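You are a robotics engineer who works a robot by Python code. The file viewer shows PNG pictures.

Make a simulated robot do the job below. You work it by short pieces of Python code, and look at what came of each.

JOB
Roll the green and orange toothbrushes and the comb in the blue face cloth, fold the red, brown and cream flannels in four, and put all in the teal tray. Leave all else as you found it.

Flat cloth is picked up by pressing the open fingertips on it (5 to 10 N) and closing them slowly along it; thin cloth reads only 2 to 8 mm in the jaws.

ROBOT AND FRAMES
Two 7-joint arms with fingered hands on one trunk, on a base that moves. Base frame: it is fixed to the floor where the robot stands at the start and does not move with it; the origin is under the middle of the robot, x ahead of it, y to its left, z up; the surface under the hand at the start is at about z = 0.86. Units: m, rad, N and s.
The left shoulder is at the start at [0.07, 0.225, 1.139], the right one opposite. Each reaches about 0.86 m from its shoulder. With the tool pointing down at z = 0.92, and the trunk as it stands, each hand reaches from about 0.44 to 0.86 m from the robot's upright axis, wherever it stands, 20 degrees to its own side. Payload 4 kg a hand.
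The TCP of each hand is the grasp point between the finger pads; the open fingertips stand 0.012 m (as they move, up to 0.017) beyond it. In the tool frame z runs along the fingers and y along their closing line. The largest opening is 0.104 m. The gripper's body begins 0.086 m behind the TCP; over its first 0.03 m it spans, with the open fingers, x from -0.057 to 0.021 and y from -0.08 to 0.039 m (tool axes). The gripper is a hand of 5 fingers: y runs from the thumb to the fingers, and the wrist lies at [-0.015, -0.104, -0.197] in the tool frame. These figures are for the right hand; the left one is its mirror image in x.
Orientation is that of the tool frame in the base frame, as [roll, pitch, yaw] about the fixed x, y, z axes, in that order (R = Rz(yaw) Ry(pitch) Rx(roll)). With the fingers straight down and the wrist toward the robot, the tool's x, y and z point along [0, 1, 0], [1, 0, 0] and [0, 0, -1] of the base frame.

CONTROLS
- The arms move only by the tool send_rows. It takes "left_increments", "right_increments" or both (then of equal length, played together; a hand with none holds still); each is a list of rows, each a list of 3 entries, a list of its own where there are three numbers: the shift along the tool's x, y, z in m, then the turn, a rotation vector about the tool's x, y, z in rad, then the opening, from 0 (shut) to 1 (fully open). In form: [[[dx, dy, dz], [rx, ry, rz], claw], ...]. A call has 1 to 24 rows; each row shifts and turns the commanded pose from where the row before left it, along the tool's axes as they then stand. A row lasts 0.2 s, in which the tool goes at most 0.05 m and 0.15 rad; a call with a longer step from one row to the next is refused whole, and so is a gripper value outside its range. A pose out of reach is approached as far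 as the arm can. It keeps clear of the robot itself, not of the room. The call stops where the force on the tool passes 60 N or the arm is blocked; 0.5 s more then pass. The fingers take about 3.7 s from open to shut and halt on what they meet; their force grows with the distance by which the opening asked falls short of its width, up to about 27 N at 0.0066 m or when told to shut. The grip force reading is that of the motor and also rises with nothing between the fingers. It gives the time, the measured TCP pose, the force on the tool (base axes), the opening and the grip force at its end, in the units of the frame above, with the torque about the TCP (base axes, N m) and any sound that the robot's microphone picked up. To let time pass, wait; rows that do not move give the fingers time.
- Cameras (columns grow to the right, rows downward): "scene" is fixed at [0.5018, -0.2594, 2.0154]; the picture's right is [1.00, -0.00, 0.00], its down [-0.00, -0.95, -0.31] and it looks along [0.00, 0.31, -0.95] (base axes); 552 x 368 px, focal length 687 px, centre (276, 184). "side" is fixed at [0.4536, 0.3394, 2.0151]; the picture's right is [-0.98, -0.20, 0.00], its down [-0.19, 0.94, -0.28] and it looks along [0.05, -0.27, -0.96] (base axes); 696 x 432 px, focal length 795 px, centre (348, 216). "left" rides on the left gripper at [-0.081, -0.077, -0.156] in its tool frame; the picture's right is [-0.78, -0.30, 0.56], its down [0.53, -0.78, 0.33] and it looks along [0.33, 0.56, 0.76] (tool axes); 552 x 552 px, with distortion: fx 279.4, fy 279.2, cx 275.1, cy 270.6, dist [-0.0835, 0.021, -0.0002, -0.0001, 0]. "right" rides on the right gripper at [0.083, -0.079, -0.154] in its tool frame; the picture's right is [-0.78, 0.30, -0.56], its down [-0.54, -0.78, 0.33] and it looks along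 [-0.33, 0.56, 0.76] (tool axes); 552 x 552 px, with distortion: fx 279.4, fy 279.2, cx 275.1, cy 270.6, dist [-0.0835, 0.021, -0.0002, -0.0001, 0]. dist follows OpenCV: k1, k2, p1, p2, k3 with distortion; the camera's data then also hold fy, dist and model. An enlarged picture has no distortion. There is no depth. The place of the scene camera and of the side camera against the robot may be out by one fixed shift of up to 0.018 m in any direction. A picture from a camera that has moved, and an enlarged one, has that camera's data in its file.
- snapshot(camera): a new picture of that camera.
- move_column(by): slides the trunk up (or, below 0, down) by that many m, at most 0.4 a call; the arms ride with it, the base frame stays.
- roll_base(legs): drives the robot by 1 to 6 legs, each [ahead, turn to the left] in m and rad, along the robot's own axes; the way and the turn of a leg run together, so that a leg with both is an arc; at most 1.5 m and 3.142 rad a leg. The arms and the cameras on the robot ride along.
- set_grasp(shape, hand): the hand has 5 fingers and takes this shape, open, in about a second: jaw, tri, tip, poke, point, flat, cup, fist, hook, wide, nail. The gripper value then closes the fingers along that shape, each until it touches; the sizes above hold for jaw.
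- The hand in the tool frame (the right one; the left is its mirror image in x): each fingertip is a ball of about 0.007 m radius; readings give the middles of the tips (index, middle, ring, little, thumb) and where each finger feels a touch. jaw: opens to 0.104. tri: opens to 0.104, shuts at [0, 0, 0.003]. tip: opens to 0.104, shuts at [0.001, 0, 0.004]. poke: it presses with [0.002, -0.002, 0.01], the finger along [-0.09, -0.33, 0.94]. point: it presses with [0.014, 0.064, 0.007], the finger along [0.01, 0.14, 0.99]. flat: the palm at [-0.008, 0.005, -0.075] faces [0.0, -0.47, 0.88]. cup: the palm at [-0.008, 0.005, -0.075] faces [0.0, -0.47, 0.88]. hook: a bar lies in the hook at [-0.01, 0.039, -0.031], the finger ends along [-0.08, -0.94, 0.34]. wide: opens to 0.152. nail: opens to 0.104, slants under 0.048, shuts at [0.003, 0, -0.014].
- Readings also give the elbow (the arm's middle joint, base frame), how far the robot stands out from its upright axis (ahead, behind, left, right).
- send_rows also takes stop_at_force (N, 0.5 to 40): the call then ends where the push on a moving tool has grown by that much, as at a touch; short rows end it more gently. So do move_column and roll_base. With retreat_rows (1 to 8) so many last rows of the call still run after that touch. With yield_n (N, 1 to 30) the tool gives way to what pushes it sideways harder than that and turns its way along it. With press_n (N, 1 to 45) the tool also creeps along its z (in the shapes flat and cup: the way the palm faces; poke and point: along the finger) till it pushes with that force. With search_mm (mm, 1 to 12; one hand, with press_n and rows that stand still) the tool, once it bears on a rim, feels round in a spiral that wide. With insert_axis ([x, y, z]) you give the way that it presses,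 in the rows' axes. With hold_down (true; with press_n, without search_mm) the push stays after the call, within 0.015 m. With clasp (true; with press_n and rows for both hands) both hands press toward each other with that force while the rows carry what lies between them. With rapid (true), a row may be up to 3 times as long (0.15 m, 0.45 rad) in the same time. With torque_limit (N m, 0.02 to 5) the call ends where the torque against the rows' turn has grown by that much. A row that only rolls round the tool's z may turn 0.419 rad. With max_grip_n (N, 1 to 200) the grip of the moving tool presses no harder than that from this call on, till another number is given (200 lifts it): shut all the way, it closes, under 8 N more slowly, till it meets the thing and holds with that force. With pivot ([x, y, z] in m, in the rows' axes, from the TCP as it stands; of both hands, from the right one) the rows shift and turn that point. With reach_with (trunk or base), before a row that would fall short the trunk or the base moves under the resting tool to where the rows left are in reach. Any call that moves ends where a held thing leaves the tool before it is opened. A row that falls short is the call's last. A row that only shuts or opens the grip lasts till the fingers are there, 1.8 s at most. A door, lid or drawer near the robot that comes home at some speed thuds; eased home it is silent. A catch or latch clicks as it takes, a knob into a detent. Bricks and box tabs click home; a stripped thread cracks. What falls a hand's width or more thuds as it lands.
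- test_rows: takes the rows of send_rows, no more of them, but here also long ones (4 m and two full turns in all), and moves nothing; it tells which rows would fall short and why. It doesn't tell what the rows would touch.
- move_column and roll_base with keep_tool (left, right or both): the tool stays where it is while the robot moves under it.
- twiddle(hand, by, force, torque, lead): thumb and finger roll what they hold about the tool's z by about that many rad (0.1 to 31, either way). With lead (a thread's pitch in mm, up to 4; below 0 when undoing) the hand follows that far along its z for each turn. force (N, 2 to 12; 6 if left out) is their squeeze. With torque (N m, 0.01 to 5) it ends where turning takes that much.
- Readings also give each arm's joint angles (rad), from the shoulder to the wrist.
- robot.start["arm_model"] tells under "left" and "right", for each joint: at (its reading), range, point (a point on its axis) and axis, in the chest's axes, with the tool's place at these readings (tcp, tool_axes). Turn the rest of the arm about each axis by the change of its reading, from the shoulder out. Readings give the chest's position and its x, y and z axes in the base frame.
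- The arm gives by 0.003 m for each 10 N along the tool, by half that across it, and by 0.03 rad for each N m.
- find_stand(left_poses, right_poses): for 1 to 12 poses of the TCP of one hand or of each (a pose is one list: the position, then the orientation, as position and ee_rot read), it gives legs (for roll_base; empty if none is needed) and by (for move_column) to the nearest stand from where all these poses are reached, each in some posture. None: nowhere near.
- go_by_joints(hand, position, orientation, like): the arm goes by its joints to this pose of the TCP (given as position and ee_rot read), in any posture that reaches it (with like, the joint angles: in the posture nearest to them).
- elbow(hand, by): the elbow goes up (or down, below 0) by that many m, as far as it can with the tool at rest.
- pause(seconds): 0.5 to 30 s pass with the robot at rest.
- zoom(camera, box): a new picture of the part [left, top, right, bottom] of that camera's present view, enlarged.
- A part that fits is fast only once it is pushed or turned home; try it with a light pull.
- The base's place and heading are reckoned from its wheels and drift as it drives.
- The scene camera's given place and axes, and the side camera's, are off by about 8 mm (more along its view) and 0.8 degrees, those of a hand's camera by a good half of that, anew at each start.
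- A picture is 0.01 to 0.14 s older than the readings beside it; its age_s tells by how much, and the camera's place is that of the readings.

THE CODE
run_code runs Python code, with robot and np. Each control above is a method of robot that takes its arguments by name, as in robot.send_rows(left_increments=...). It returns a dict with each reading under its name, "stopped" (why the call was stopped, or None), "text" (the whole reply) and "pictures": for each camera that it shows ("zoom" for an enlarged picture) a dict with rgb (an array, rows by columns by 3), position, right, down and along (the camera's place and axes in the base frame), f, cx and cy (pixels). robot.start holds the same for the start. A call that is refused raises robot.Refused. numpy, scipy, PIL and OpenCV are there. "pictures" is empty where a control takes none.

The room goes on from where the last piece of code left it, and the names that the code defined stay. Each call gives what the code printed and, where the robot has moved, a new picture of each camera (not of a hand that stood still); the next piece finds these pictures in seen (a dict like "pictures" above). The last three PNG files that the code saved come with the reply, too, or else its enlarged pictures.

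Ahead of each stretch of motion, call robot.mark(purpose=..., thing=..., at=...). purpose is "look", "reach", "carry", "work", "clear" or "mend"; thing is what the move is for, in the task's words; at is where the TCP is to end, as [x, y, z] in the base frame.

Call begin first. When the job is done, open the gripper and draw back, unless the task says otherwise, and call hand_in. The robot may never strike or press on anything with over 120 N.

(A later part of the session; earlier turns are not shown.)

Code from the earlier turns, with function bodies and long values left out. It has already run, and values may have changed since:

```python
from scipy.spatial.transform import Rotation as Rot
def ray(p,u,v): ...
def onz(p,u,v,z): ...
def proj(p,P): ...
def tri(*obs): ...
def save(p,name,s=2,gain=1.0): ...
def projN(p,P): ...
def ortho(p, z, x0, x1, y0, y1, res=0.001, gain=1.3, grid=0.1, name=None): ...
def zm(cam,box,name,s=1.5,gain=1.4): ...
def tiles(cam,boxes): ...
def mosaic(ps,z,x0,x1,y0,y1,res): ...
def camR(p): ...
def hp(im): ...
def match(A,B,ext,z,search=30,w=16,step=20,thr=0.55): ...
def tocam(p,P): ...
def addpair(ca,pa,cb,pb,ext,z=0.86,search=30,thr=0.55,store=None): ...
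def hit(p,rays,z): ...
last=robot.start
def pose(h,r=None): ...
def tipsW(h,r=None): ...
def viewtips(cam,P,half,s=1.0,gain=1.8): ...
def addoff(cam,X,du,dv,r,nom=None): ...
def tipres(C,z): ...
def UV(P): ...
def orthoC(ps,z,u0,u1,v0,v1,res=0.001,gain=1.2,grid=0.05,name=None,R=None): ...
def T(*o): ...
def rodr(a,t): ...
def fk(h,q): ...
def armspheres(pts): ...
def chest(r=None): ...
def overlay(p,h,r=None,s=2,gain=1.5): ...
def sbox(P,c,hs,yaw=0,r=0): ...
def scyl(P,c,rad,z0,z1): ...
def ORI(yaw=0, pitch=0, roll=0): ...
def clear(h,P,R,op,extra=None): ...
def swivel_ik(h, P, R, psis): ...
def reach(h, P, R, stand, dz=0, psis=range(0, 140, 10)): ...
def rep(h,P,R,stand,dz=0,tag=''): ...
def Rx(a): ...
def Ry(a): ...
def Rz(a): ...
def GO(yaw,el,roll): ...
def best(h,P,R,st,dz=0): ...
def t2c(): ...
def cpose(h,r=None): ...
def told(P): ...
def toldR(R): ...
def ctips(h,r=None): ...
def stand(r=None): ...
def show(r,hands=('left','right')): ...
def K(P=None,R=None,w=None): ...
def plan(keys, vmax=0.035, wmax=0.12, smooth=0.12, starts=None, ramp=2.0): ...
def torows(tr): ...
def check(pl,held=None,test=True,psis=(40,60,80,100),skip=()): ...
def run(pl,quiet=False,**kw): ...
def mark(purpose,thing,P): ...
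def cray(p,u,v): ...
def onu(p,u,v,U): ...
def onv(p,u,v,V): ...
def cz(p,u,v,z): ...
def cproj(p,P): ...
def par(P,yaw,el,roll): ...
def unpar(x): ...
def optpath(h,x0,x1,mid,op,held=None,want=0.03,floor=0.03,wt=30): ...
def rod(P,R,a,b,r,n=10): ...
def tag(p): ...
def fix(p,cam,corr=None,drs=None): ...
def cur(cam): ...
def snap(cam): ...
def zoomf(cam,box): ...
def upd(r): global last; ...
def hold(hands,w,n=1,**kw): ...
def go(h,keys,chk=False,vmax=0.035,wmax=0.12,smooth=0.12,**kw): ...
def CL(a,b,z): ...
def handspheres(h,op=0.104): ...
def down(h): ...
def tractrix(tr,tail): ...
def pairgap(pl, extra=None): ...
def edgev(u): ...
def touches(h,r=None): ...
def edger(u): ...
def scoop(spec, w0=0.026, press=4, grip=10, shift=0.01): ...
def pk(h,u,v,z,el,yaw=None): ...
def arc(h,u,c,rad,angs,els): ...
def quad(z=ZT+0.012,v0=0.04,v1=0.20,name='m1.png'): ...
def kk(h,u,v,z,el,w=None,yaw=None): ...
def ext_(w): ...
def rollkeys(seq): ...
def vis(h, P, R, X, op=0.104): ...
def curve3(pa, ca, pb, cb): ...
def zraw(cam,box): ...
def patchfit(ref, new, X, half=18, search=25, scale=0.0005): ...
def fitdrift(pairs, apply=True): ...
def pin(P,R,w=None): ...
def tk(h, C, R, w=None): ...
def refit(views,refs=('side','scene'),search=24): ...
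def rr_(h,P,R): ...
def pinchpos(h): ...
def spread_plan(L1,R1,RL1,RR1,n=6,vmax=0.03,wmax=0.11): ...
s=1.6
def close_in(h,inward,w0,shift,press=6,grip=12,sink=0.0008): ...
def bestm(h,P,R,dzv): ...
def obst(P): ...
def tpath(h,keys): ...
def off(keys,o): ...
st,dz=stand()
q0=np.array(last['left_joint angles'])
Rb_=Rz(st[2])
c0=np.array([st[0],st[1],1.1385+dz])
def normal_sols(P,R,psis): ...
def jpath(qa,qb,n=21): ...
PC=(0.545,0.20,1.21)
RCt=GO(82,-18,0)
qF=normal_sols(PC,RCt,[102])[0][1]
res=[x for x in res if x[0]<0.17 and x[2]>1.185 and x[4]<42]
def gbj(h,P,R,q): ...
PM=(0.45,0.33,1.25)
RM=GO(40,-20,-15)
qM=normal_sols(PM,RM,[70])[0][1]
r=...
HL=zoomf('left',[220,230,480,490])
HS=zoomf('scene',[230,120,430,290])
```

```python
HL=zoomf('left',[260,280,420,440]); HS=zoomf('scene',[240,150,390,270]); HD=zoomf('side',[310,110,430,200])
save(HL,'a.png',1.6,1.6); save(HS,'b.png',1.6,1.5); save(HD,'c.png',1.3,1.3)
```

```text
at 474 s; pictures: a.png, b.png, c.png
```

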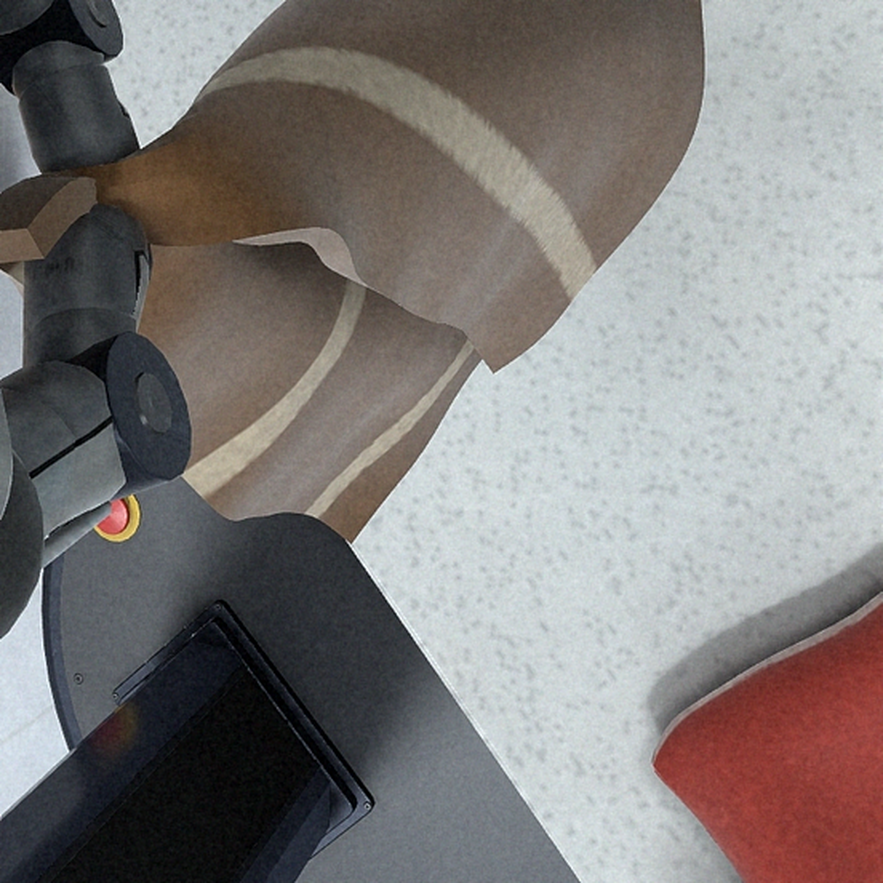

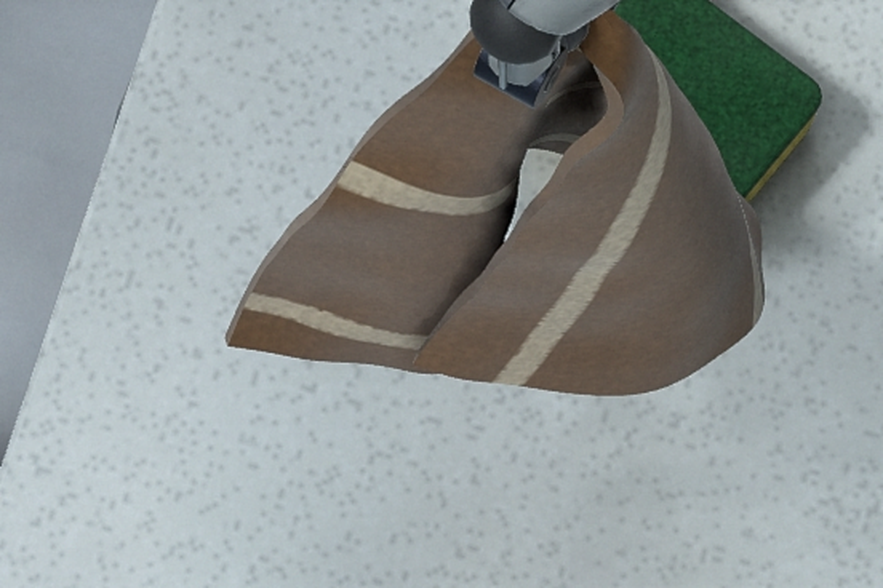

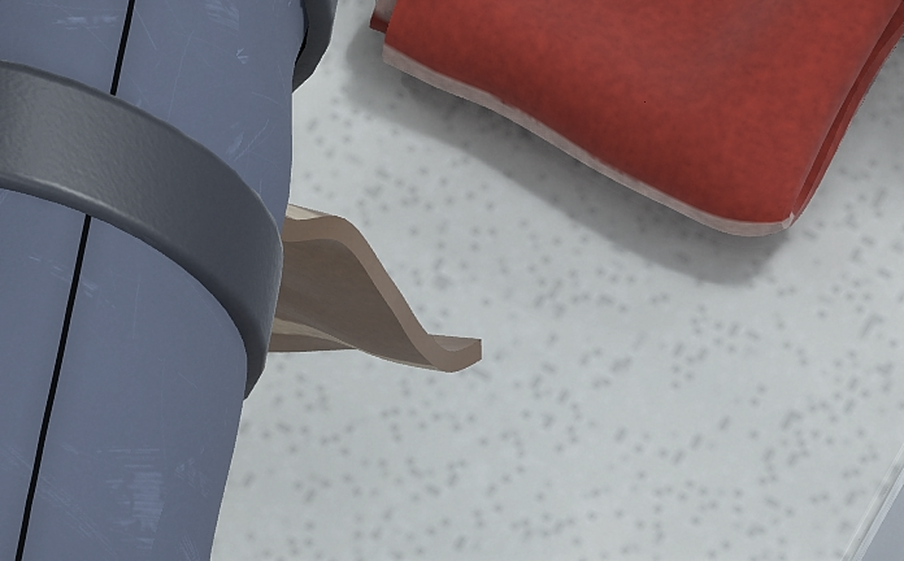

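```python
D_,e=T((HL,352/s,542/s),(HS,229/s,344/s),(HD,481/1.3,340/1.3)); print('D',D_,e)
S_,e=T((HL,312/s,516/s),(HS,247/s,300/s)); print('stripe',S_,e)
print('E4 mid',T((HL,195/s,487/s),(HS,345/s,173/s)))
print('B',T((HL,493/s,373/s),(HS,412/s,372/s)))
print('stripe in',T((HL,468/s,345/s),(HS,427/s,342/s)))
```

```text
D [0.479  0.1402 1.0455] [0.0008, 0.0008, 0.0006]
stripe [0.4819 0.1503 1.063 ] [0.0004, 0.0004]
E4 mid (array([0.5035, 0.1686, 1.1483]), [0.0001, 0.0001])
B (array([0.5315, 0.1509, 1.0403]), [0.0015, 0.0015])
stripe in (array([0.5332, 0.1589, 1.0488]), [0.0018, 0.0018])
at 474 s; pictures: none, as the robot has not moved
```

```python
Cp=np.array([0.4935,0.149,1.053])
for yaw,el,rl in [(-25,15,55),(-35,20,55),(-45,20,50),(-40,20,40),(-55,20,45)]:
    R=GO(yaw,el,rl); z=R[:,2]
    keys=[K((0.47,-0.03,1.07),GO(yaw/2,el/2,45),0.046),tk('right',Cp-0.06*z,R,0.046),tk('right',Cp,R,0.046)]
    P=keys[-1][0]; sol=reach('right',P,R,st,dz,(40,60,80,100,120))[0]
    print((yaw,el,rl),tpath('right',keys),'wrist',sol[0][5].round(2),[round(float(x[2]),2) for x in sol],'cam',(P+R@np.array([0.083,-0.079,-0.154])).round(2))
```

```text
(-25, 15, 55) (8, 'every row is in reach') wrist [0.31 0.06 1.11] [0.59, 0.37, 0.11, -0.11, 0.06] cam [0.36 0.14 1.17]
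(-35, 20, 55) (8, 'every row is in reach') wrist [0.3  0.09 1.1 ] [0.39, 0.2, 0.07, -0.06, 0.03] cam [0.35 0.16 1.16]
(-45, 20, 50) (9, 'every row is in reach') wrist [0.29 0.14 1.12] [0.14, -0.02, -0.1, -0.07, -0.07] cam [0.37 0.2  1.17]
(-40, 20, 40) (9, 'every row is in reach') wrist [0.3  0.14 1.14] [0.11, -0.03, -0.07, -0.14, -0.04] cam [0.38 0.21 1.18]
(-55, 20, 45) (10, "right hand would fall short: row 10 (row 10: the arm would meet the robot's body; short by 0.021 m and 0.0 rad; the last pose is in reach with the trunk moved by -0.45 m; with reach_with the robot looks for a place from which the rows are in reach)") wrist [0.3  0.18 1.13] [-0.07, -0.18, -0.2, -0.12, -0.14] cam [0.39 0.23 1.17]
at 474 s; pictures: scene, side
```

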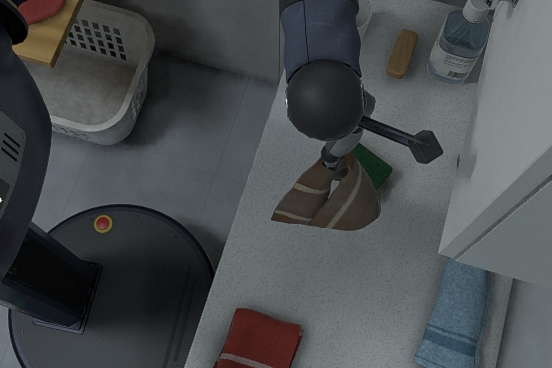

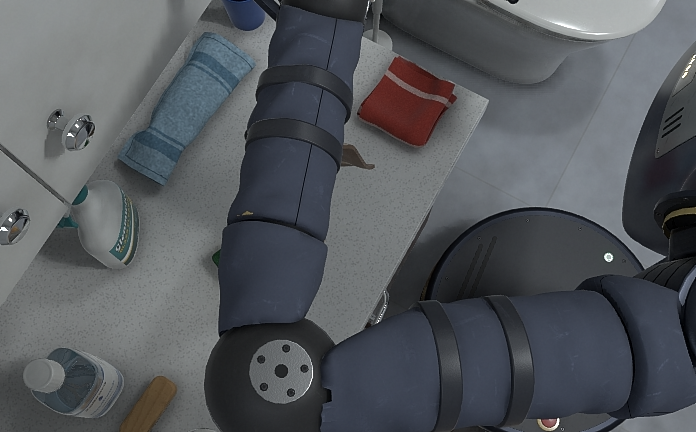

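```python
Rr=GO(-33,20,55); z=Rr[:,2]
keys=[K((0.47,-0.03,1.07),GO(-15,10,45),0.046),tk('right',Cp-0.055*z,Rr,0.046)]
pl=plan({'right':keys},vmax=0.035,wmax=0.1); check(pl); pairgap(pl)
mark('reach','brown flannel',tk('right',Cp,Rr)[0])
r=run(pl)
HR=zoomf('right',[150,200,330,380]); HL=zoomf('left',[260,300,420,460]); HS=zoomf('scene',[220,170,370,290])
save(HR,'a.png',1.6,1.7); save(HL,'b.png',1.6,1.6); save(HS,'c.png',1.6,1.5)
```

```text
right 12 rows; hand {} low 0.1452 arm {} joint margin 0.10
  test: every row is in reach
right fingertips at the last pose, as now bent (base frame): [[0.488, -0.044, 1.091], [0.445, -0.045, 1.093], [0.433, -0.054, 1.082], [0.424, -0.063, 1.076], [0.461, -0.013, 1.076]]
hand gap 0.151 at row 12
t 477.1 stopped: None
 right: P [0.4683 0.1233 1.0741] yaw/el/roll -32.7 19.9 54.9 F [-1.4, -1.7, -1.1] w 0.0456 g 0.0 elbow [ 0.34 -0.25  1.11]
at 478 s; pictures: scene, right, side, a.png, b.png, c.png
```

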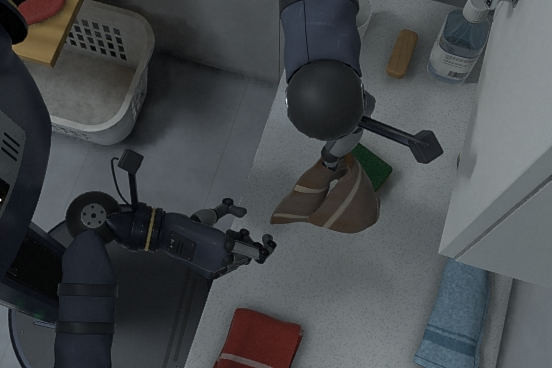

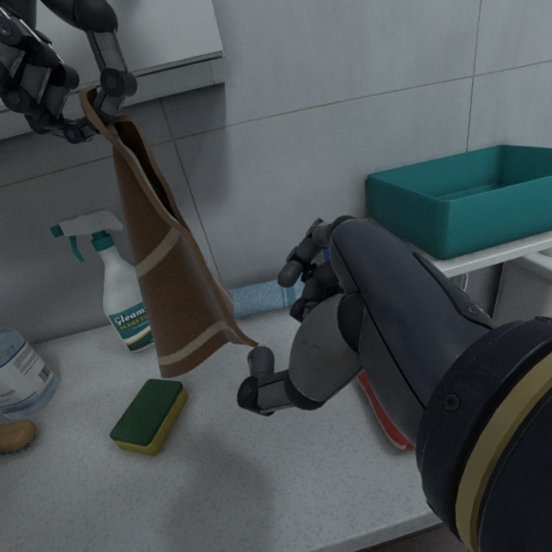

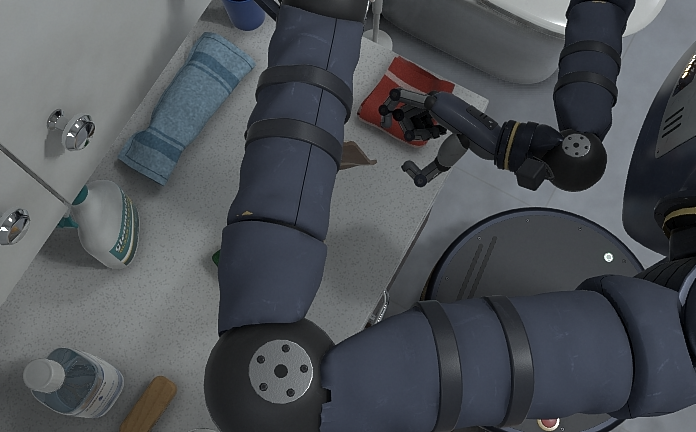

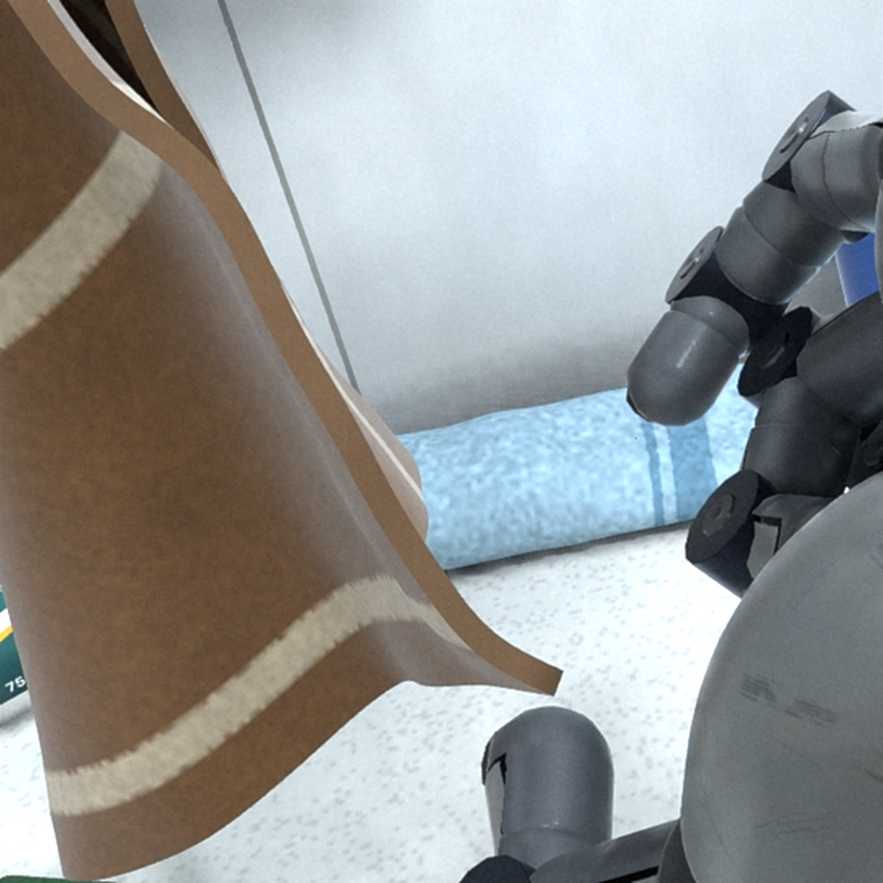

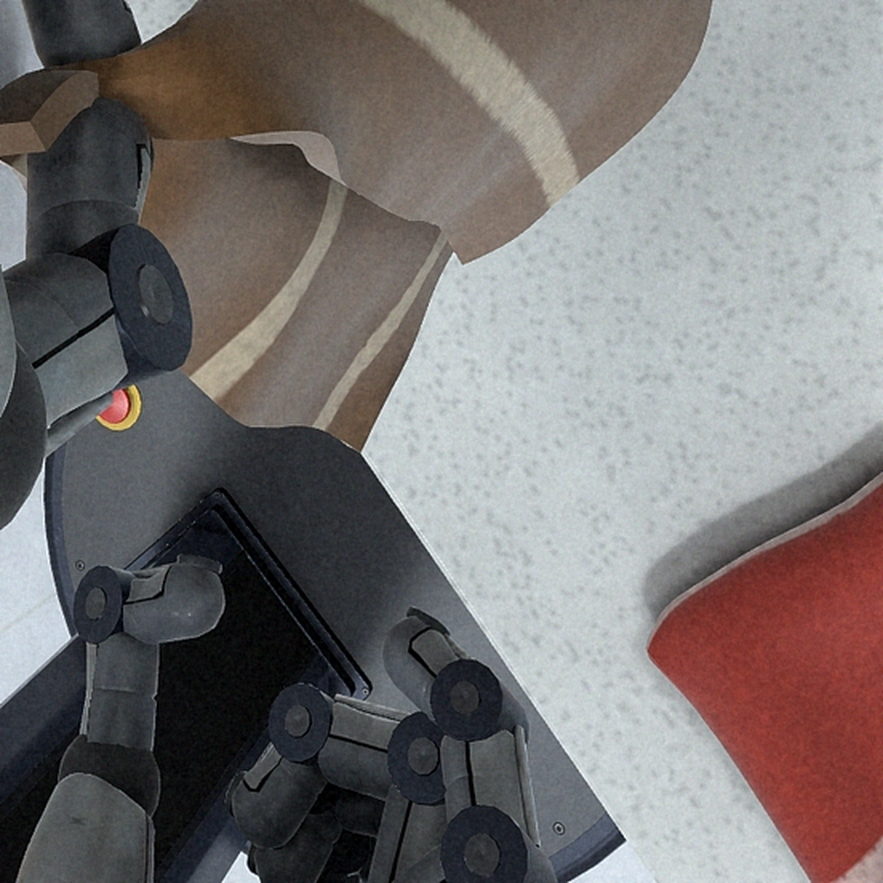

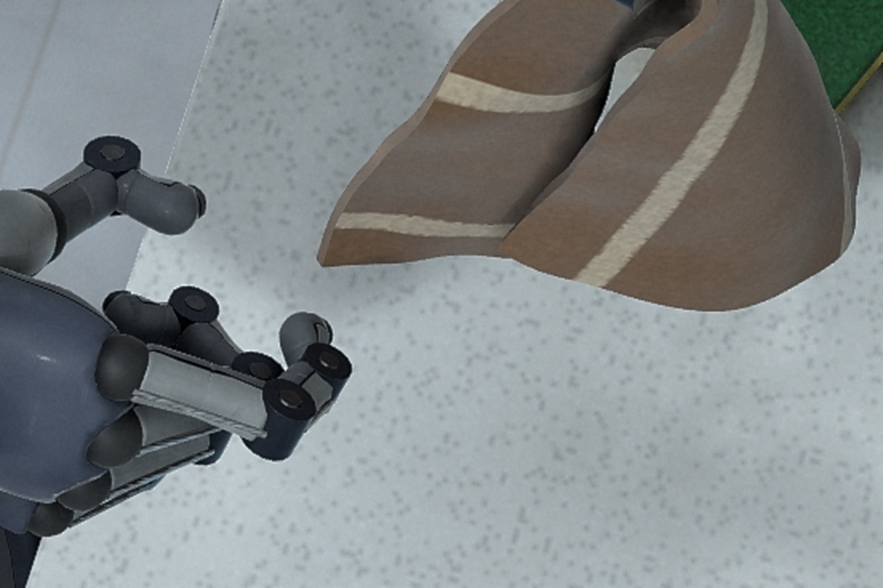

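```python
D1,e=T((HR,562/s,671/s),(HL,361/s,451/s),(HS,322/s,266/s)); print('D F1',D1,e)
S1,e=T((HR,465/s,610/s),(HL,323/s,429/s),(HS,338/s,219/s)); print('stripe',S1,e)
print('B',T((HL,463/s,263/s),(HS,500/s,255/s)))
print('E3 kink',curve3(HR,[(412/s,682/s),(480/s,686/s)],HS,[(x/s,y/s) for x,y in [(322,266),(400,263),(450,255),(500,256)]]))
P,R=cpose('right')
for X in (D1,S1,Cp): print(R.T@(X-P))
```

```text
D F1 [0.4802 0.1324 1.0494] [0.0038, 0.0026, 0.0013]
stripe [0.4819 0.1432 1.0651] [0.0027, 0.0015, 0.0014]
B (array([0.5273, 0.1546, 1.0435]), [0.0014, 0.0014])
E3 kink [[0.5275 0.1609 1.0159 0.0003]
 [0.4988 0.1444 1.035  0.    ]]
[-0.0122 -0.0037  0.0259]
[ 0.0067 -0.0024  0.0248]
[ 0.002  -0.0003  0.0417]
at 478 s; pictures: none, as the robot has not moved
```

```python
pl=plan({'right':[K(P+R@np.array([0.002,-0.002,0.056]),Rr,0.046)]},vmax=0.018)
r=run(pl)
HR=zoomf('right',[180,230,340,390]); HL=zoomf('left',[260,300,420,460]); HD=zoomf('side',[310,90,470,210])
save(HR,'a.png',1.6,1.7); save(HL,'b.png',1.6,1.6); save(HD,'c.png',1.4,1.4)
```

```text
t 479.5 stopped: None
 right: P [0.5015 0.1588 1.0448] yaw/el/roll -33.2 19.9 55.0 F [-0.8, -1.2, -1.6] w 0.0456 g 0.1 elbow [ 0.34 -0.22  1.11]
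at 480 s; pictures: scene, right, side, a.png, b.png, c.png
```

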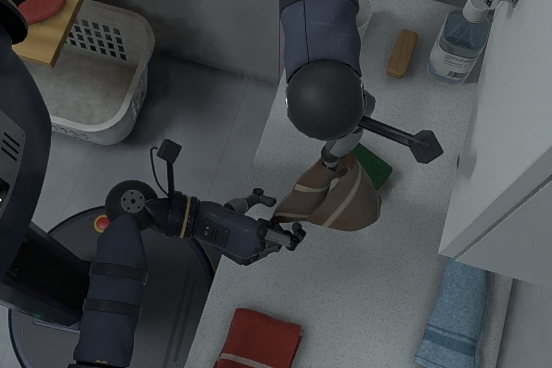

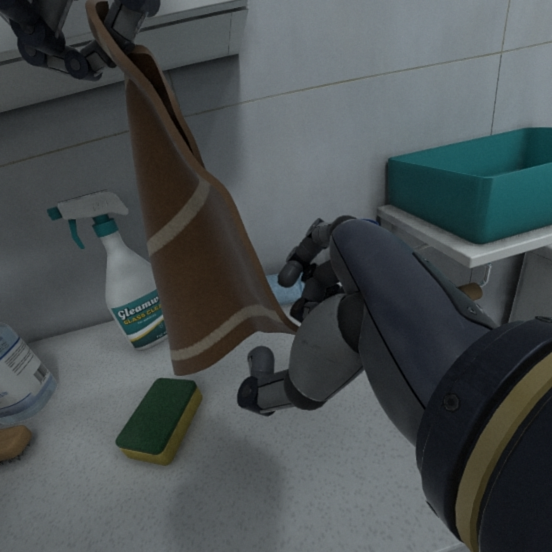

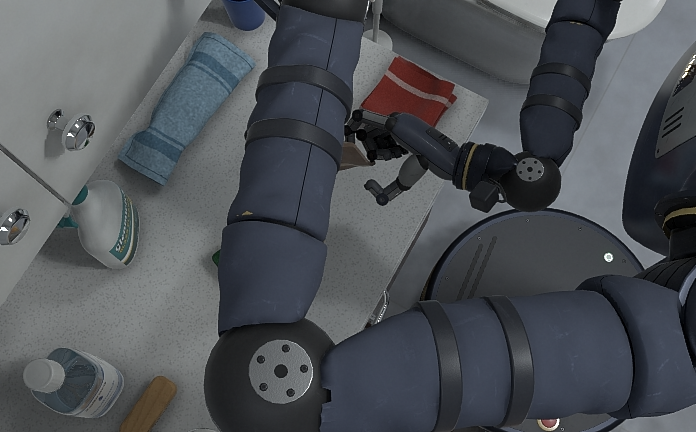

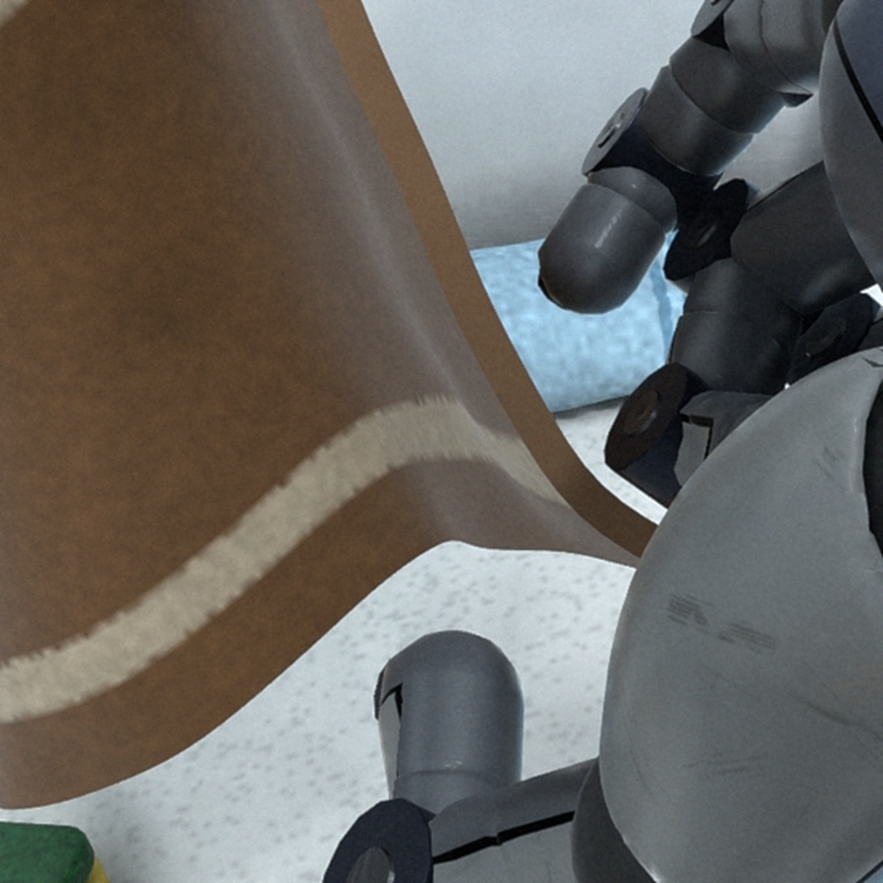

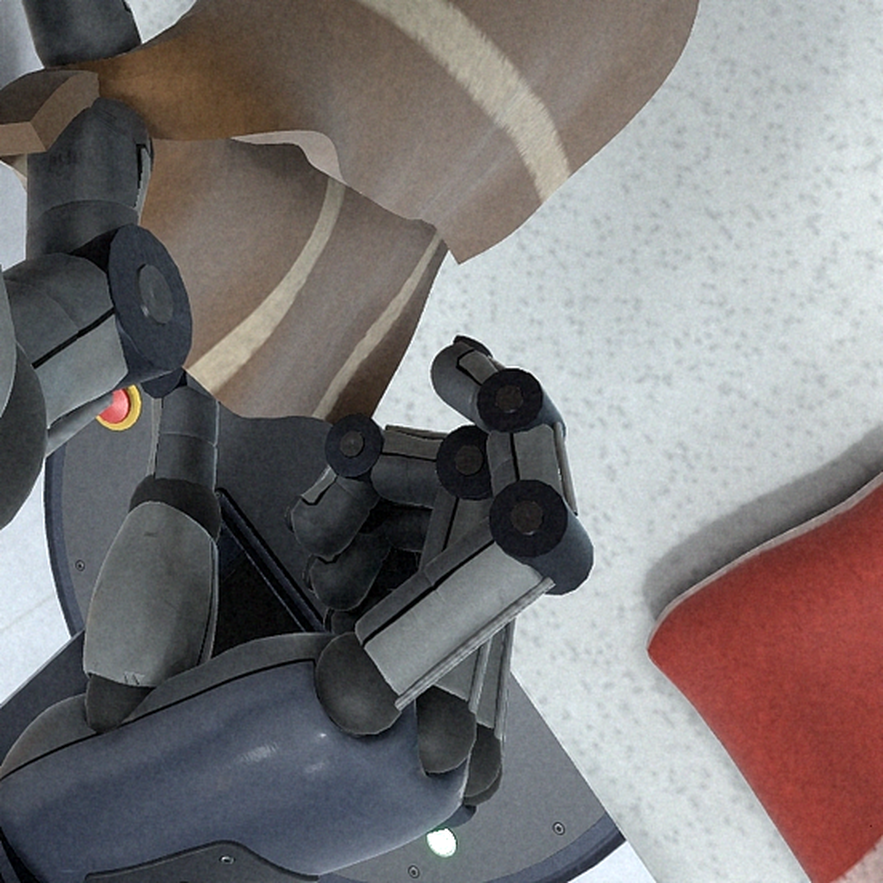

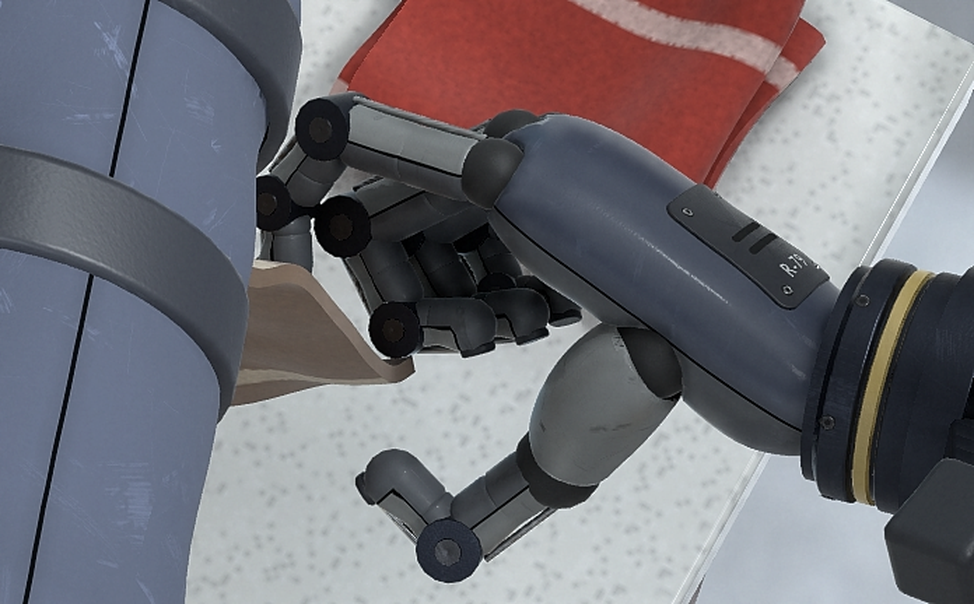

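```python
r=hold('right',0.0,1,max_grip_n=12)
HR=zoomf('right',[180,230,340,390]); HL=zoomf('left',[260,300,420,460]); HD=zoomf('side',[310,90,470,210])
save(HR,'a.png',1.6,1.7); save(HL,'b.png',1.6,1.6); save(HD,'c.png',1.4,1.4)
print(ctips('right')[[0,4]],ctips('left')[[0,4]],np.linalg.norm(ctips('right')[[0,4]].mean(0)-ctips('left')[[0,4]].mean(0)),last['right_fingertips'])
```

```text
t 483.0 stopped: None
 right: P [0.5011 0.1586 1.0448] yaw/el/roll -33.3 19.8 54.9 F [-0.8, -1.3, -1.6] w 0.0 g 11.5 elbow [ 0.34 -0.22  1.11]
[[0.4969 0.1527 1.057 ]
 [0.4829 0.1579 1.0507]] [[0.5523 0.2079 1.2218]
 [0.5467 0.1972 1.226 ]] 0.1862990109413613 [[0.0053, 0.0038, -0.0126], [-0.0079, -0.0027, -0.052], [-0.0259, -0.0071, -0.0599], [-0.0356, -0.0065, -0.0661], [0.0026, -0.012, -0.0147]]
at 485 s; pictures: scene, right, side, a.png, b.png, c.png
```

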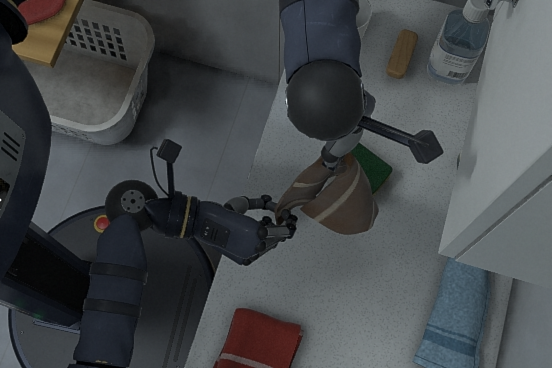

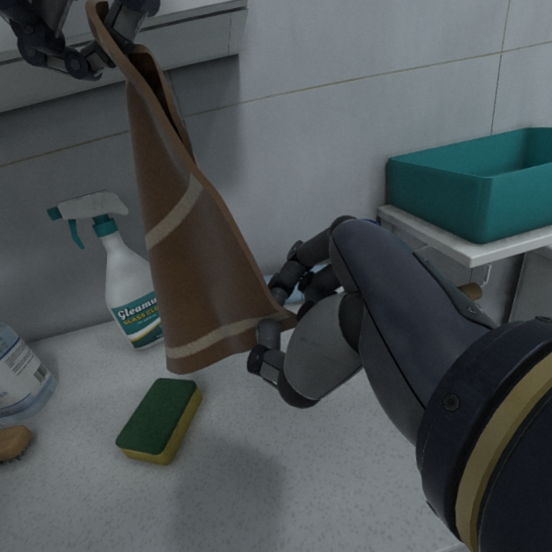

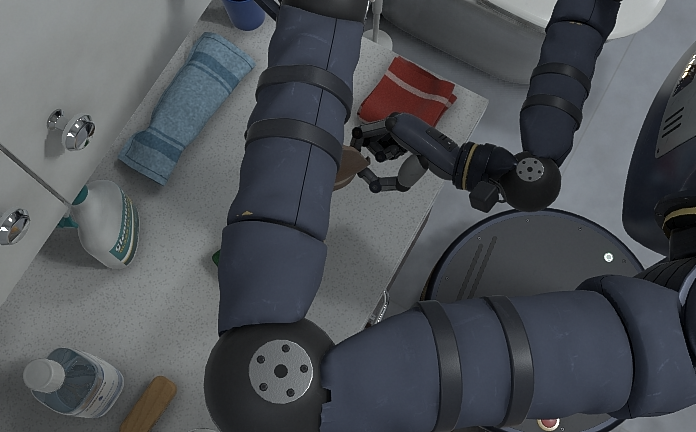

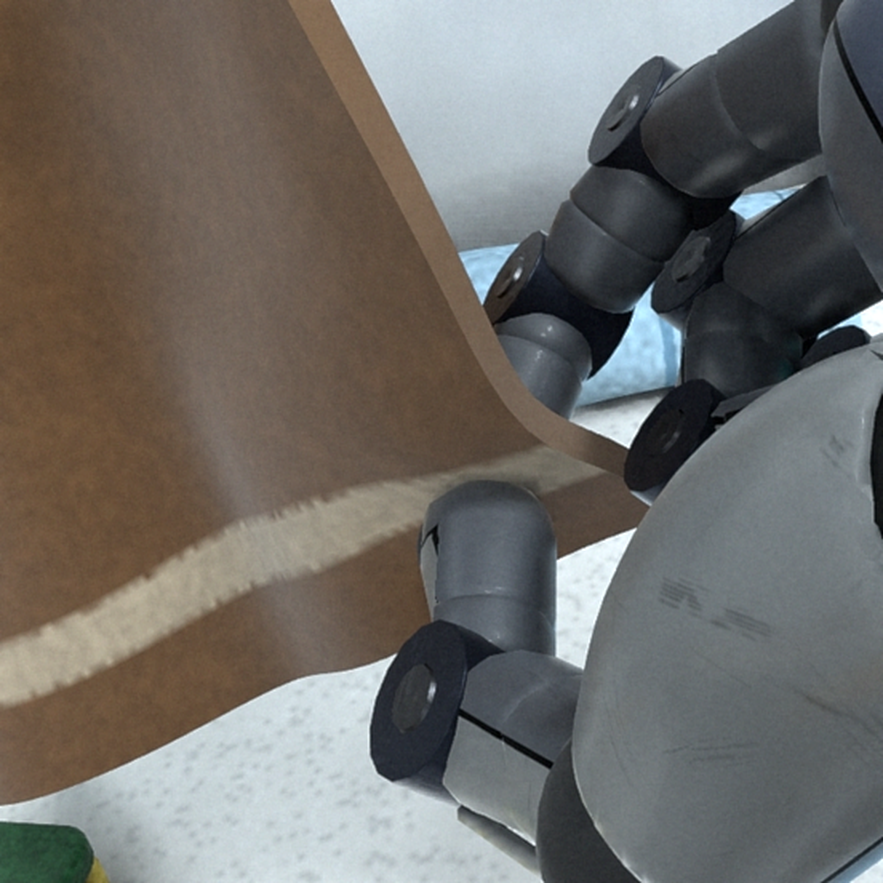

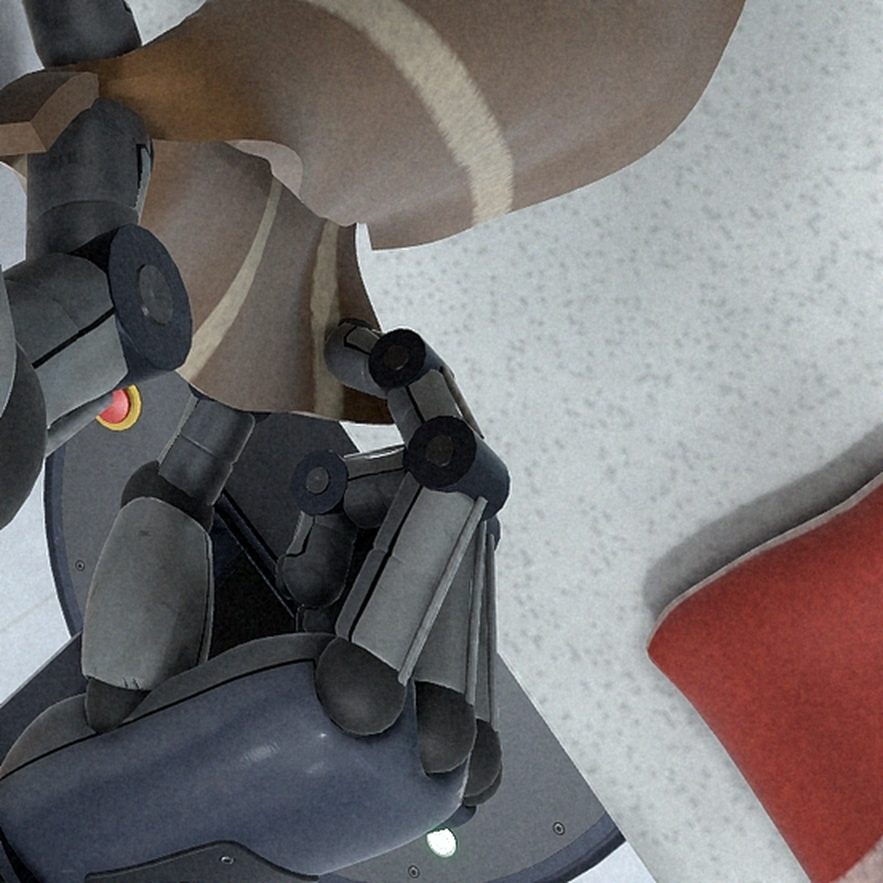

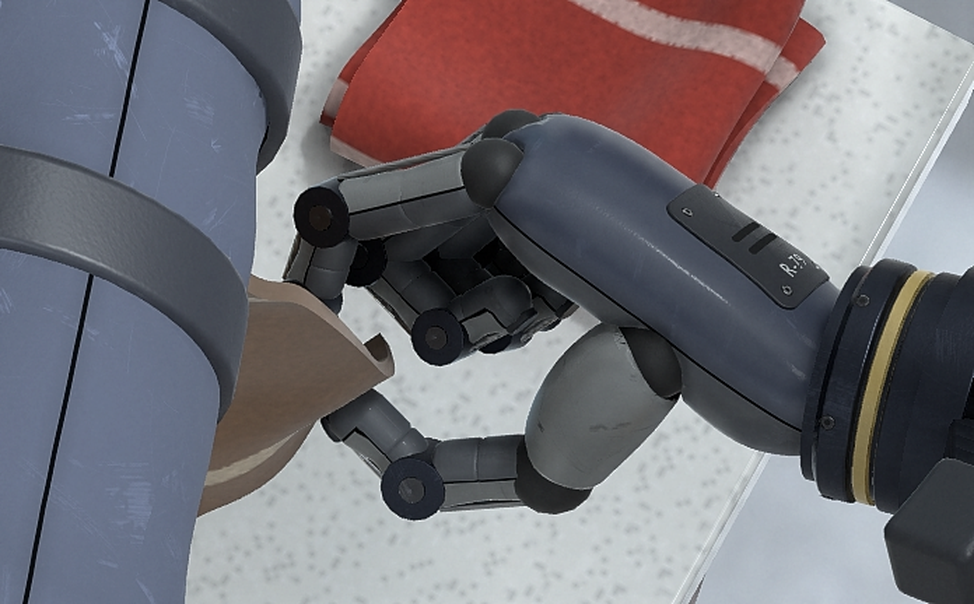

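```python
def tboth(pl):
    n=len(pl['left']); idx=np.unique(np.linspace(0,n-1,25).round().astype(int))
    return robot.test_rows(**{h+'_increments':torows([tr[i] for i in idx]) for h,tr in pl.items()})['text'].split('\n')[:2]
def cat(*pls):
    out={h:list(pls[0][h]) for h in pls[0]}
    for p in pls[1:]:
        for h in out: out[h]+=p[h][1:]
    return out
def ends(pl): return {h:pl[h][-1] for h in pl}
for RL1 in (GO(80,-22,25),GO(75,-25,15),GO(85,-15,35)):
    sp=spread_plan((0.435,0.262,1.108),(0.435,0.078,1.108),RL1,GO(0,0,0),vmax=0.025,wmax=0.09)
    f=plan({'left':[pin((0.425,0.262,1.08),RL1),pin((0.55,0.262,0.98),GO(80,-20,15)),pin((0.45,0.262,0.89),GO(85,-20,0))],
            'right':[pin((0.425,0.075,1.08),GO(0,0,0)),pin((0.55,0.075,0.98),GO(0,0,0)),pin((0.45,0.075,0.89),GO(0,15,0))]},vmax=0.03,starts=ends(sp))
    al=cat(sp,f); check(al,test=False,psis=(60,80,100,120)); pairgap(al); print([t[:200] for t in tboth(al)])
```

```text
left 27 rows; hand {} low 0.0229 arm {} joint margin 0.27
right 27 rows; hand {} low 0.0218 arm {} joint margin 0.18
hand gap 0.077 at row 22
['every row is in reach', 'left fingertips at the last pose, as now bent (base frame): [[0.517, 0.117, 0.892], [0.507, 0.129, 0.937], [0.491, 0.135, 0.943], [0.481, 0.142, 0.949], [0.509, 0.107, 0.897]]']
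left 27 rows; hand {} low 0.0229 arm {} joint margin 0.33
right 27 rows; hand {} low 0.0218 arm {} joint margin 0.18
hand gap 0.077 at row 21
['every row is in reach', 'left fingertips at the last pose, as now bent (base frame): [[0.517, 0.117, 0.891], [0.507, 0.129, 0.936], [0.491, 0.135, 0.943], [0.481, 0.142, 0.949], [0.508, 0.106, 0.897]]']
left 27 rows; hand {} low 0.0229 arm {} joint margin 0.30
right 27 rows; hand {} low 0.0218 arm {} joint margin 0.18
hand gap 0.078 at row 22
['every row is in reach', 'left fingertips at the last pose, as now bent (base frame): [[0.517, 0.117, 0.892], [0.507, 0.13, 0.937], [0.491, 0.136, 0.943], [0.481, 0.142, 0.949], [0.508, 0.107, 0.897]]']
at 490 s; pictures: scene, side
```

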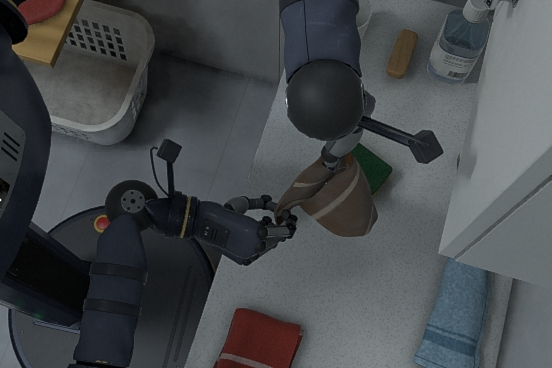

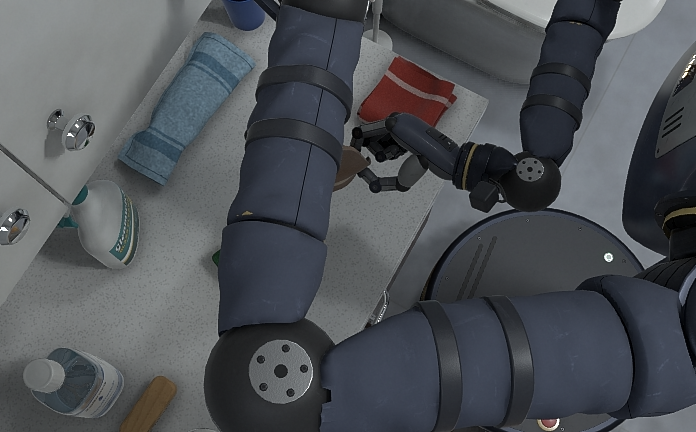

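```python
RL1=GO(80,-20,28)
sp=spread_plan((0.440,0.262,1.113),(0.440,0.078,1.113),RL1,GO(0,0,0),vmax=0.02,wmax=0.075)
print(tboth(sp)[0])
mark('carry','brown flannel',sp['left'][-1][0])
r=run(sp); print(last['left_joint angles'],last['right_joint angles'])
HR=zoomf('right',[0,100,380,480]); HL=zoomf('left',[150,150,500,500]); HS=zoomf('scene',[140,100,380,330])
save(HR,'a.png',1.6,1.6); save(HL,'b.png',1.6,1.6); save(HS,'c.png',1.6,1.4)
```

```text
every row is in reach
t 497.9 stopped: None
 left: P [0.434  0.2591 1.1041] yaw/el/roll 80.4 -19.9 27.9 F [-0.7, -0.7, 1.1] w 0.0004 g 12.2 elbow [0.38 0.48 1.4 ]
 right: P [0.4403 0.0771 1.1013] yaw/el/roll 0.1 0.3 0.0 F [1.2, 0.5, -1.4] w 0.0 g 12.1 elbow [ 0.24 -0.14  1.08]
[1.597, 0.74, -1.899, 2.012, 1.609, -1.777, 2.358] [0.176, -0.106, -0.981, 2.225, -0.532, -2.012, 0.749]
at 500 s; pictures: scene, right, left, side, a.png, b.png, c.png
```

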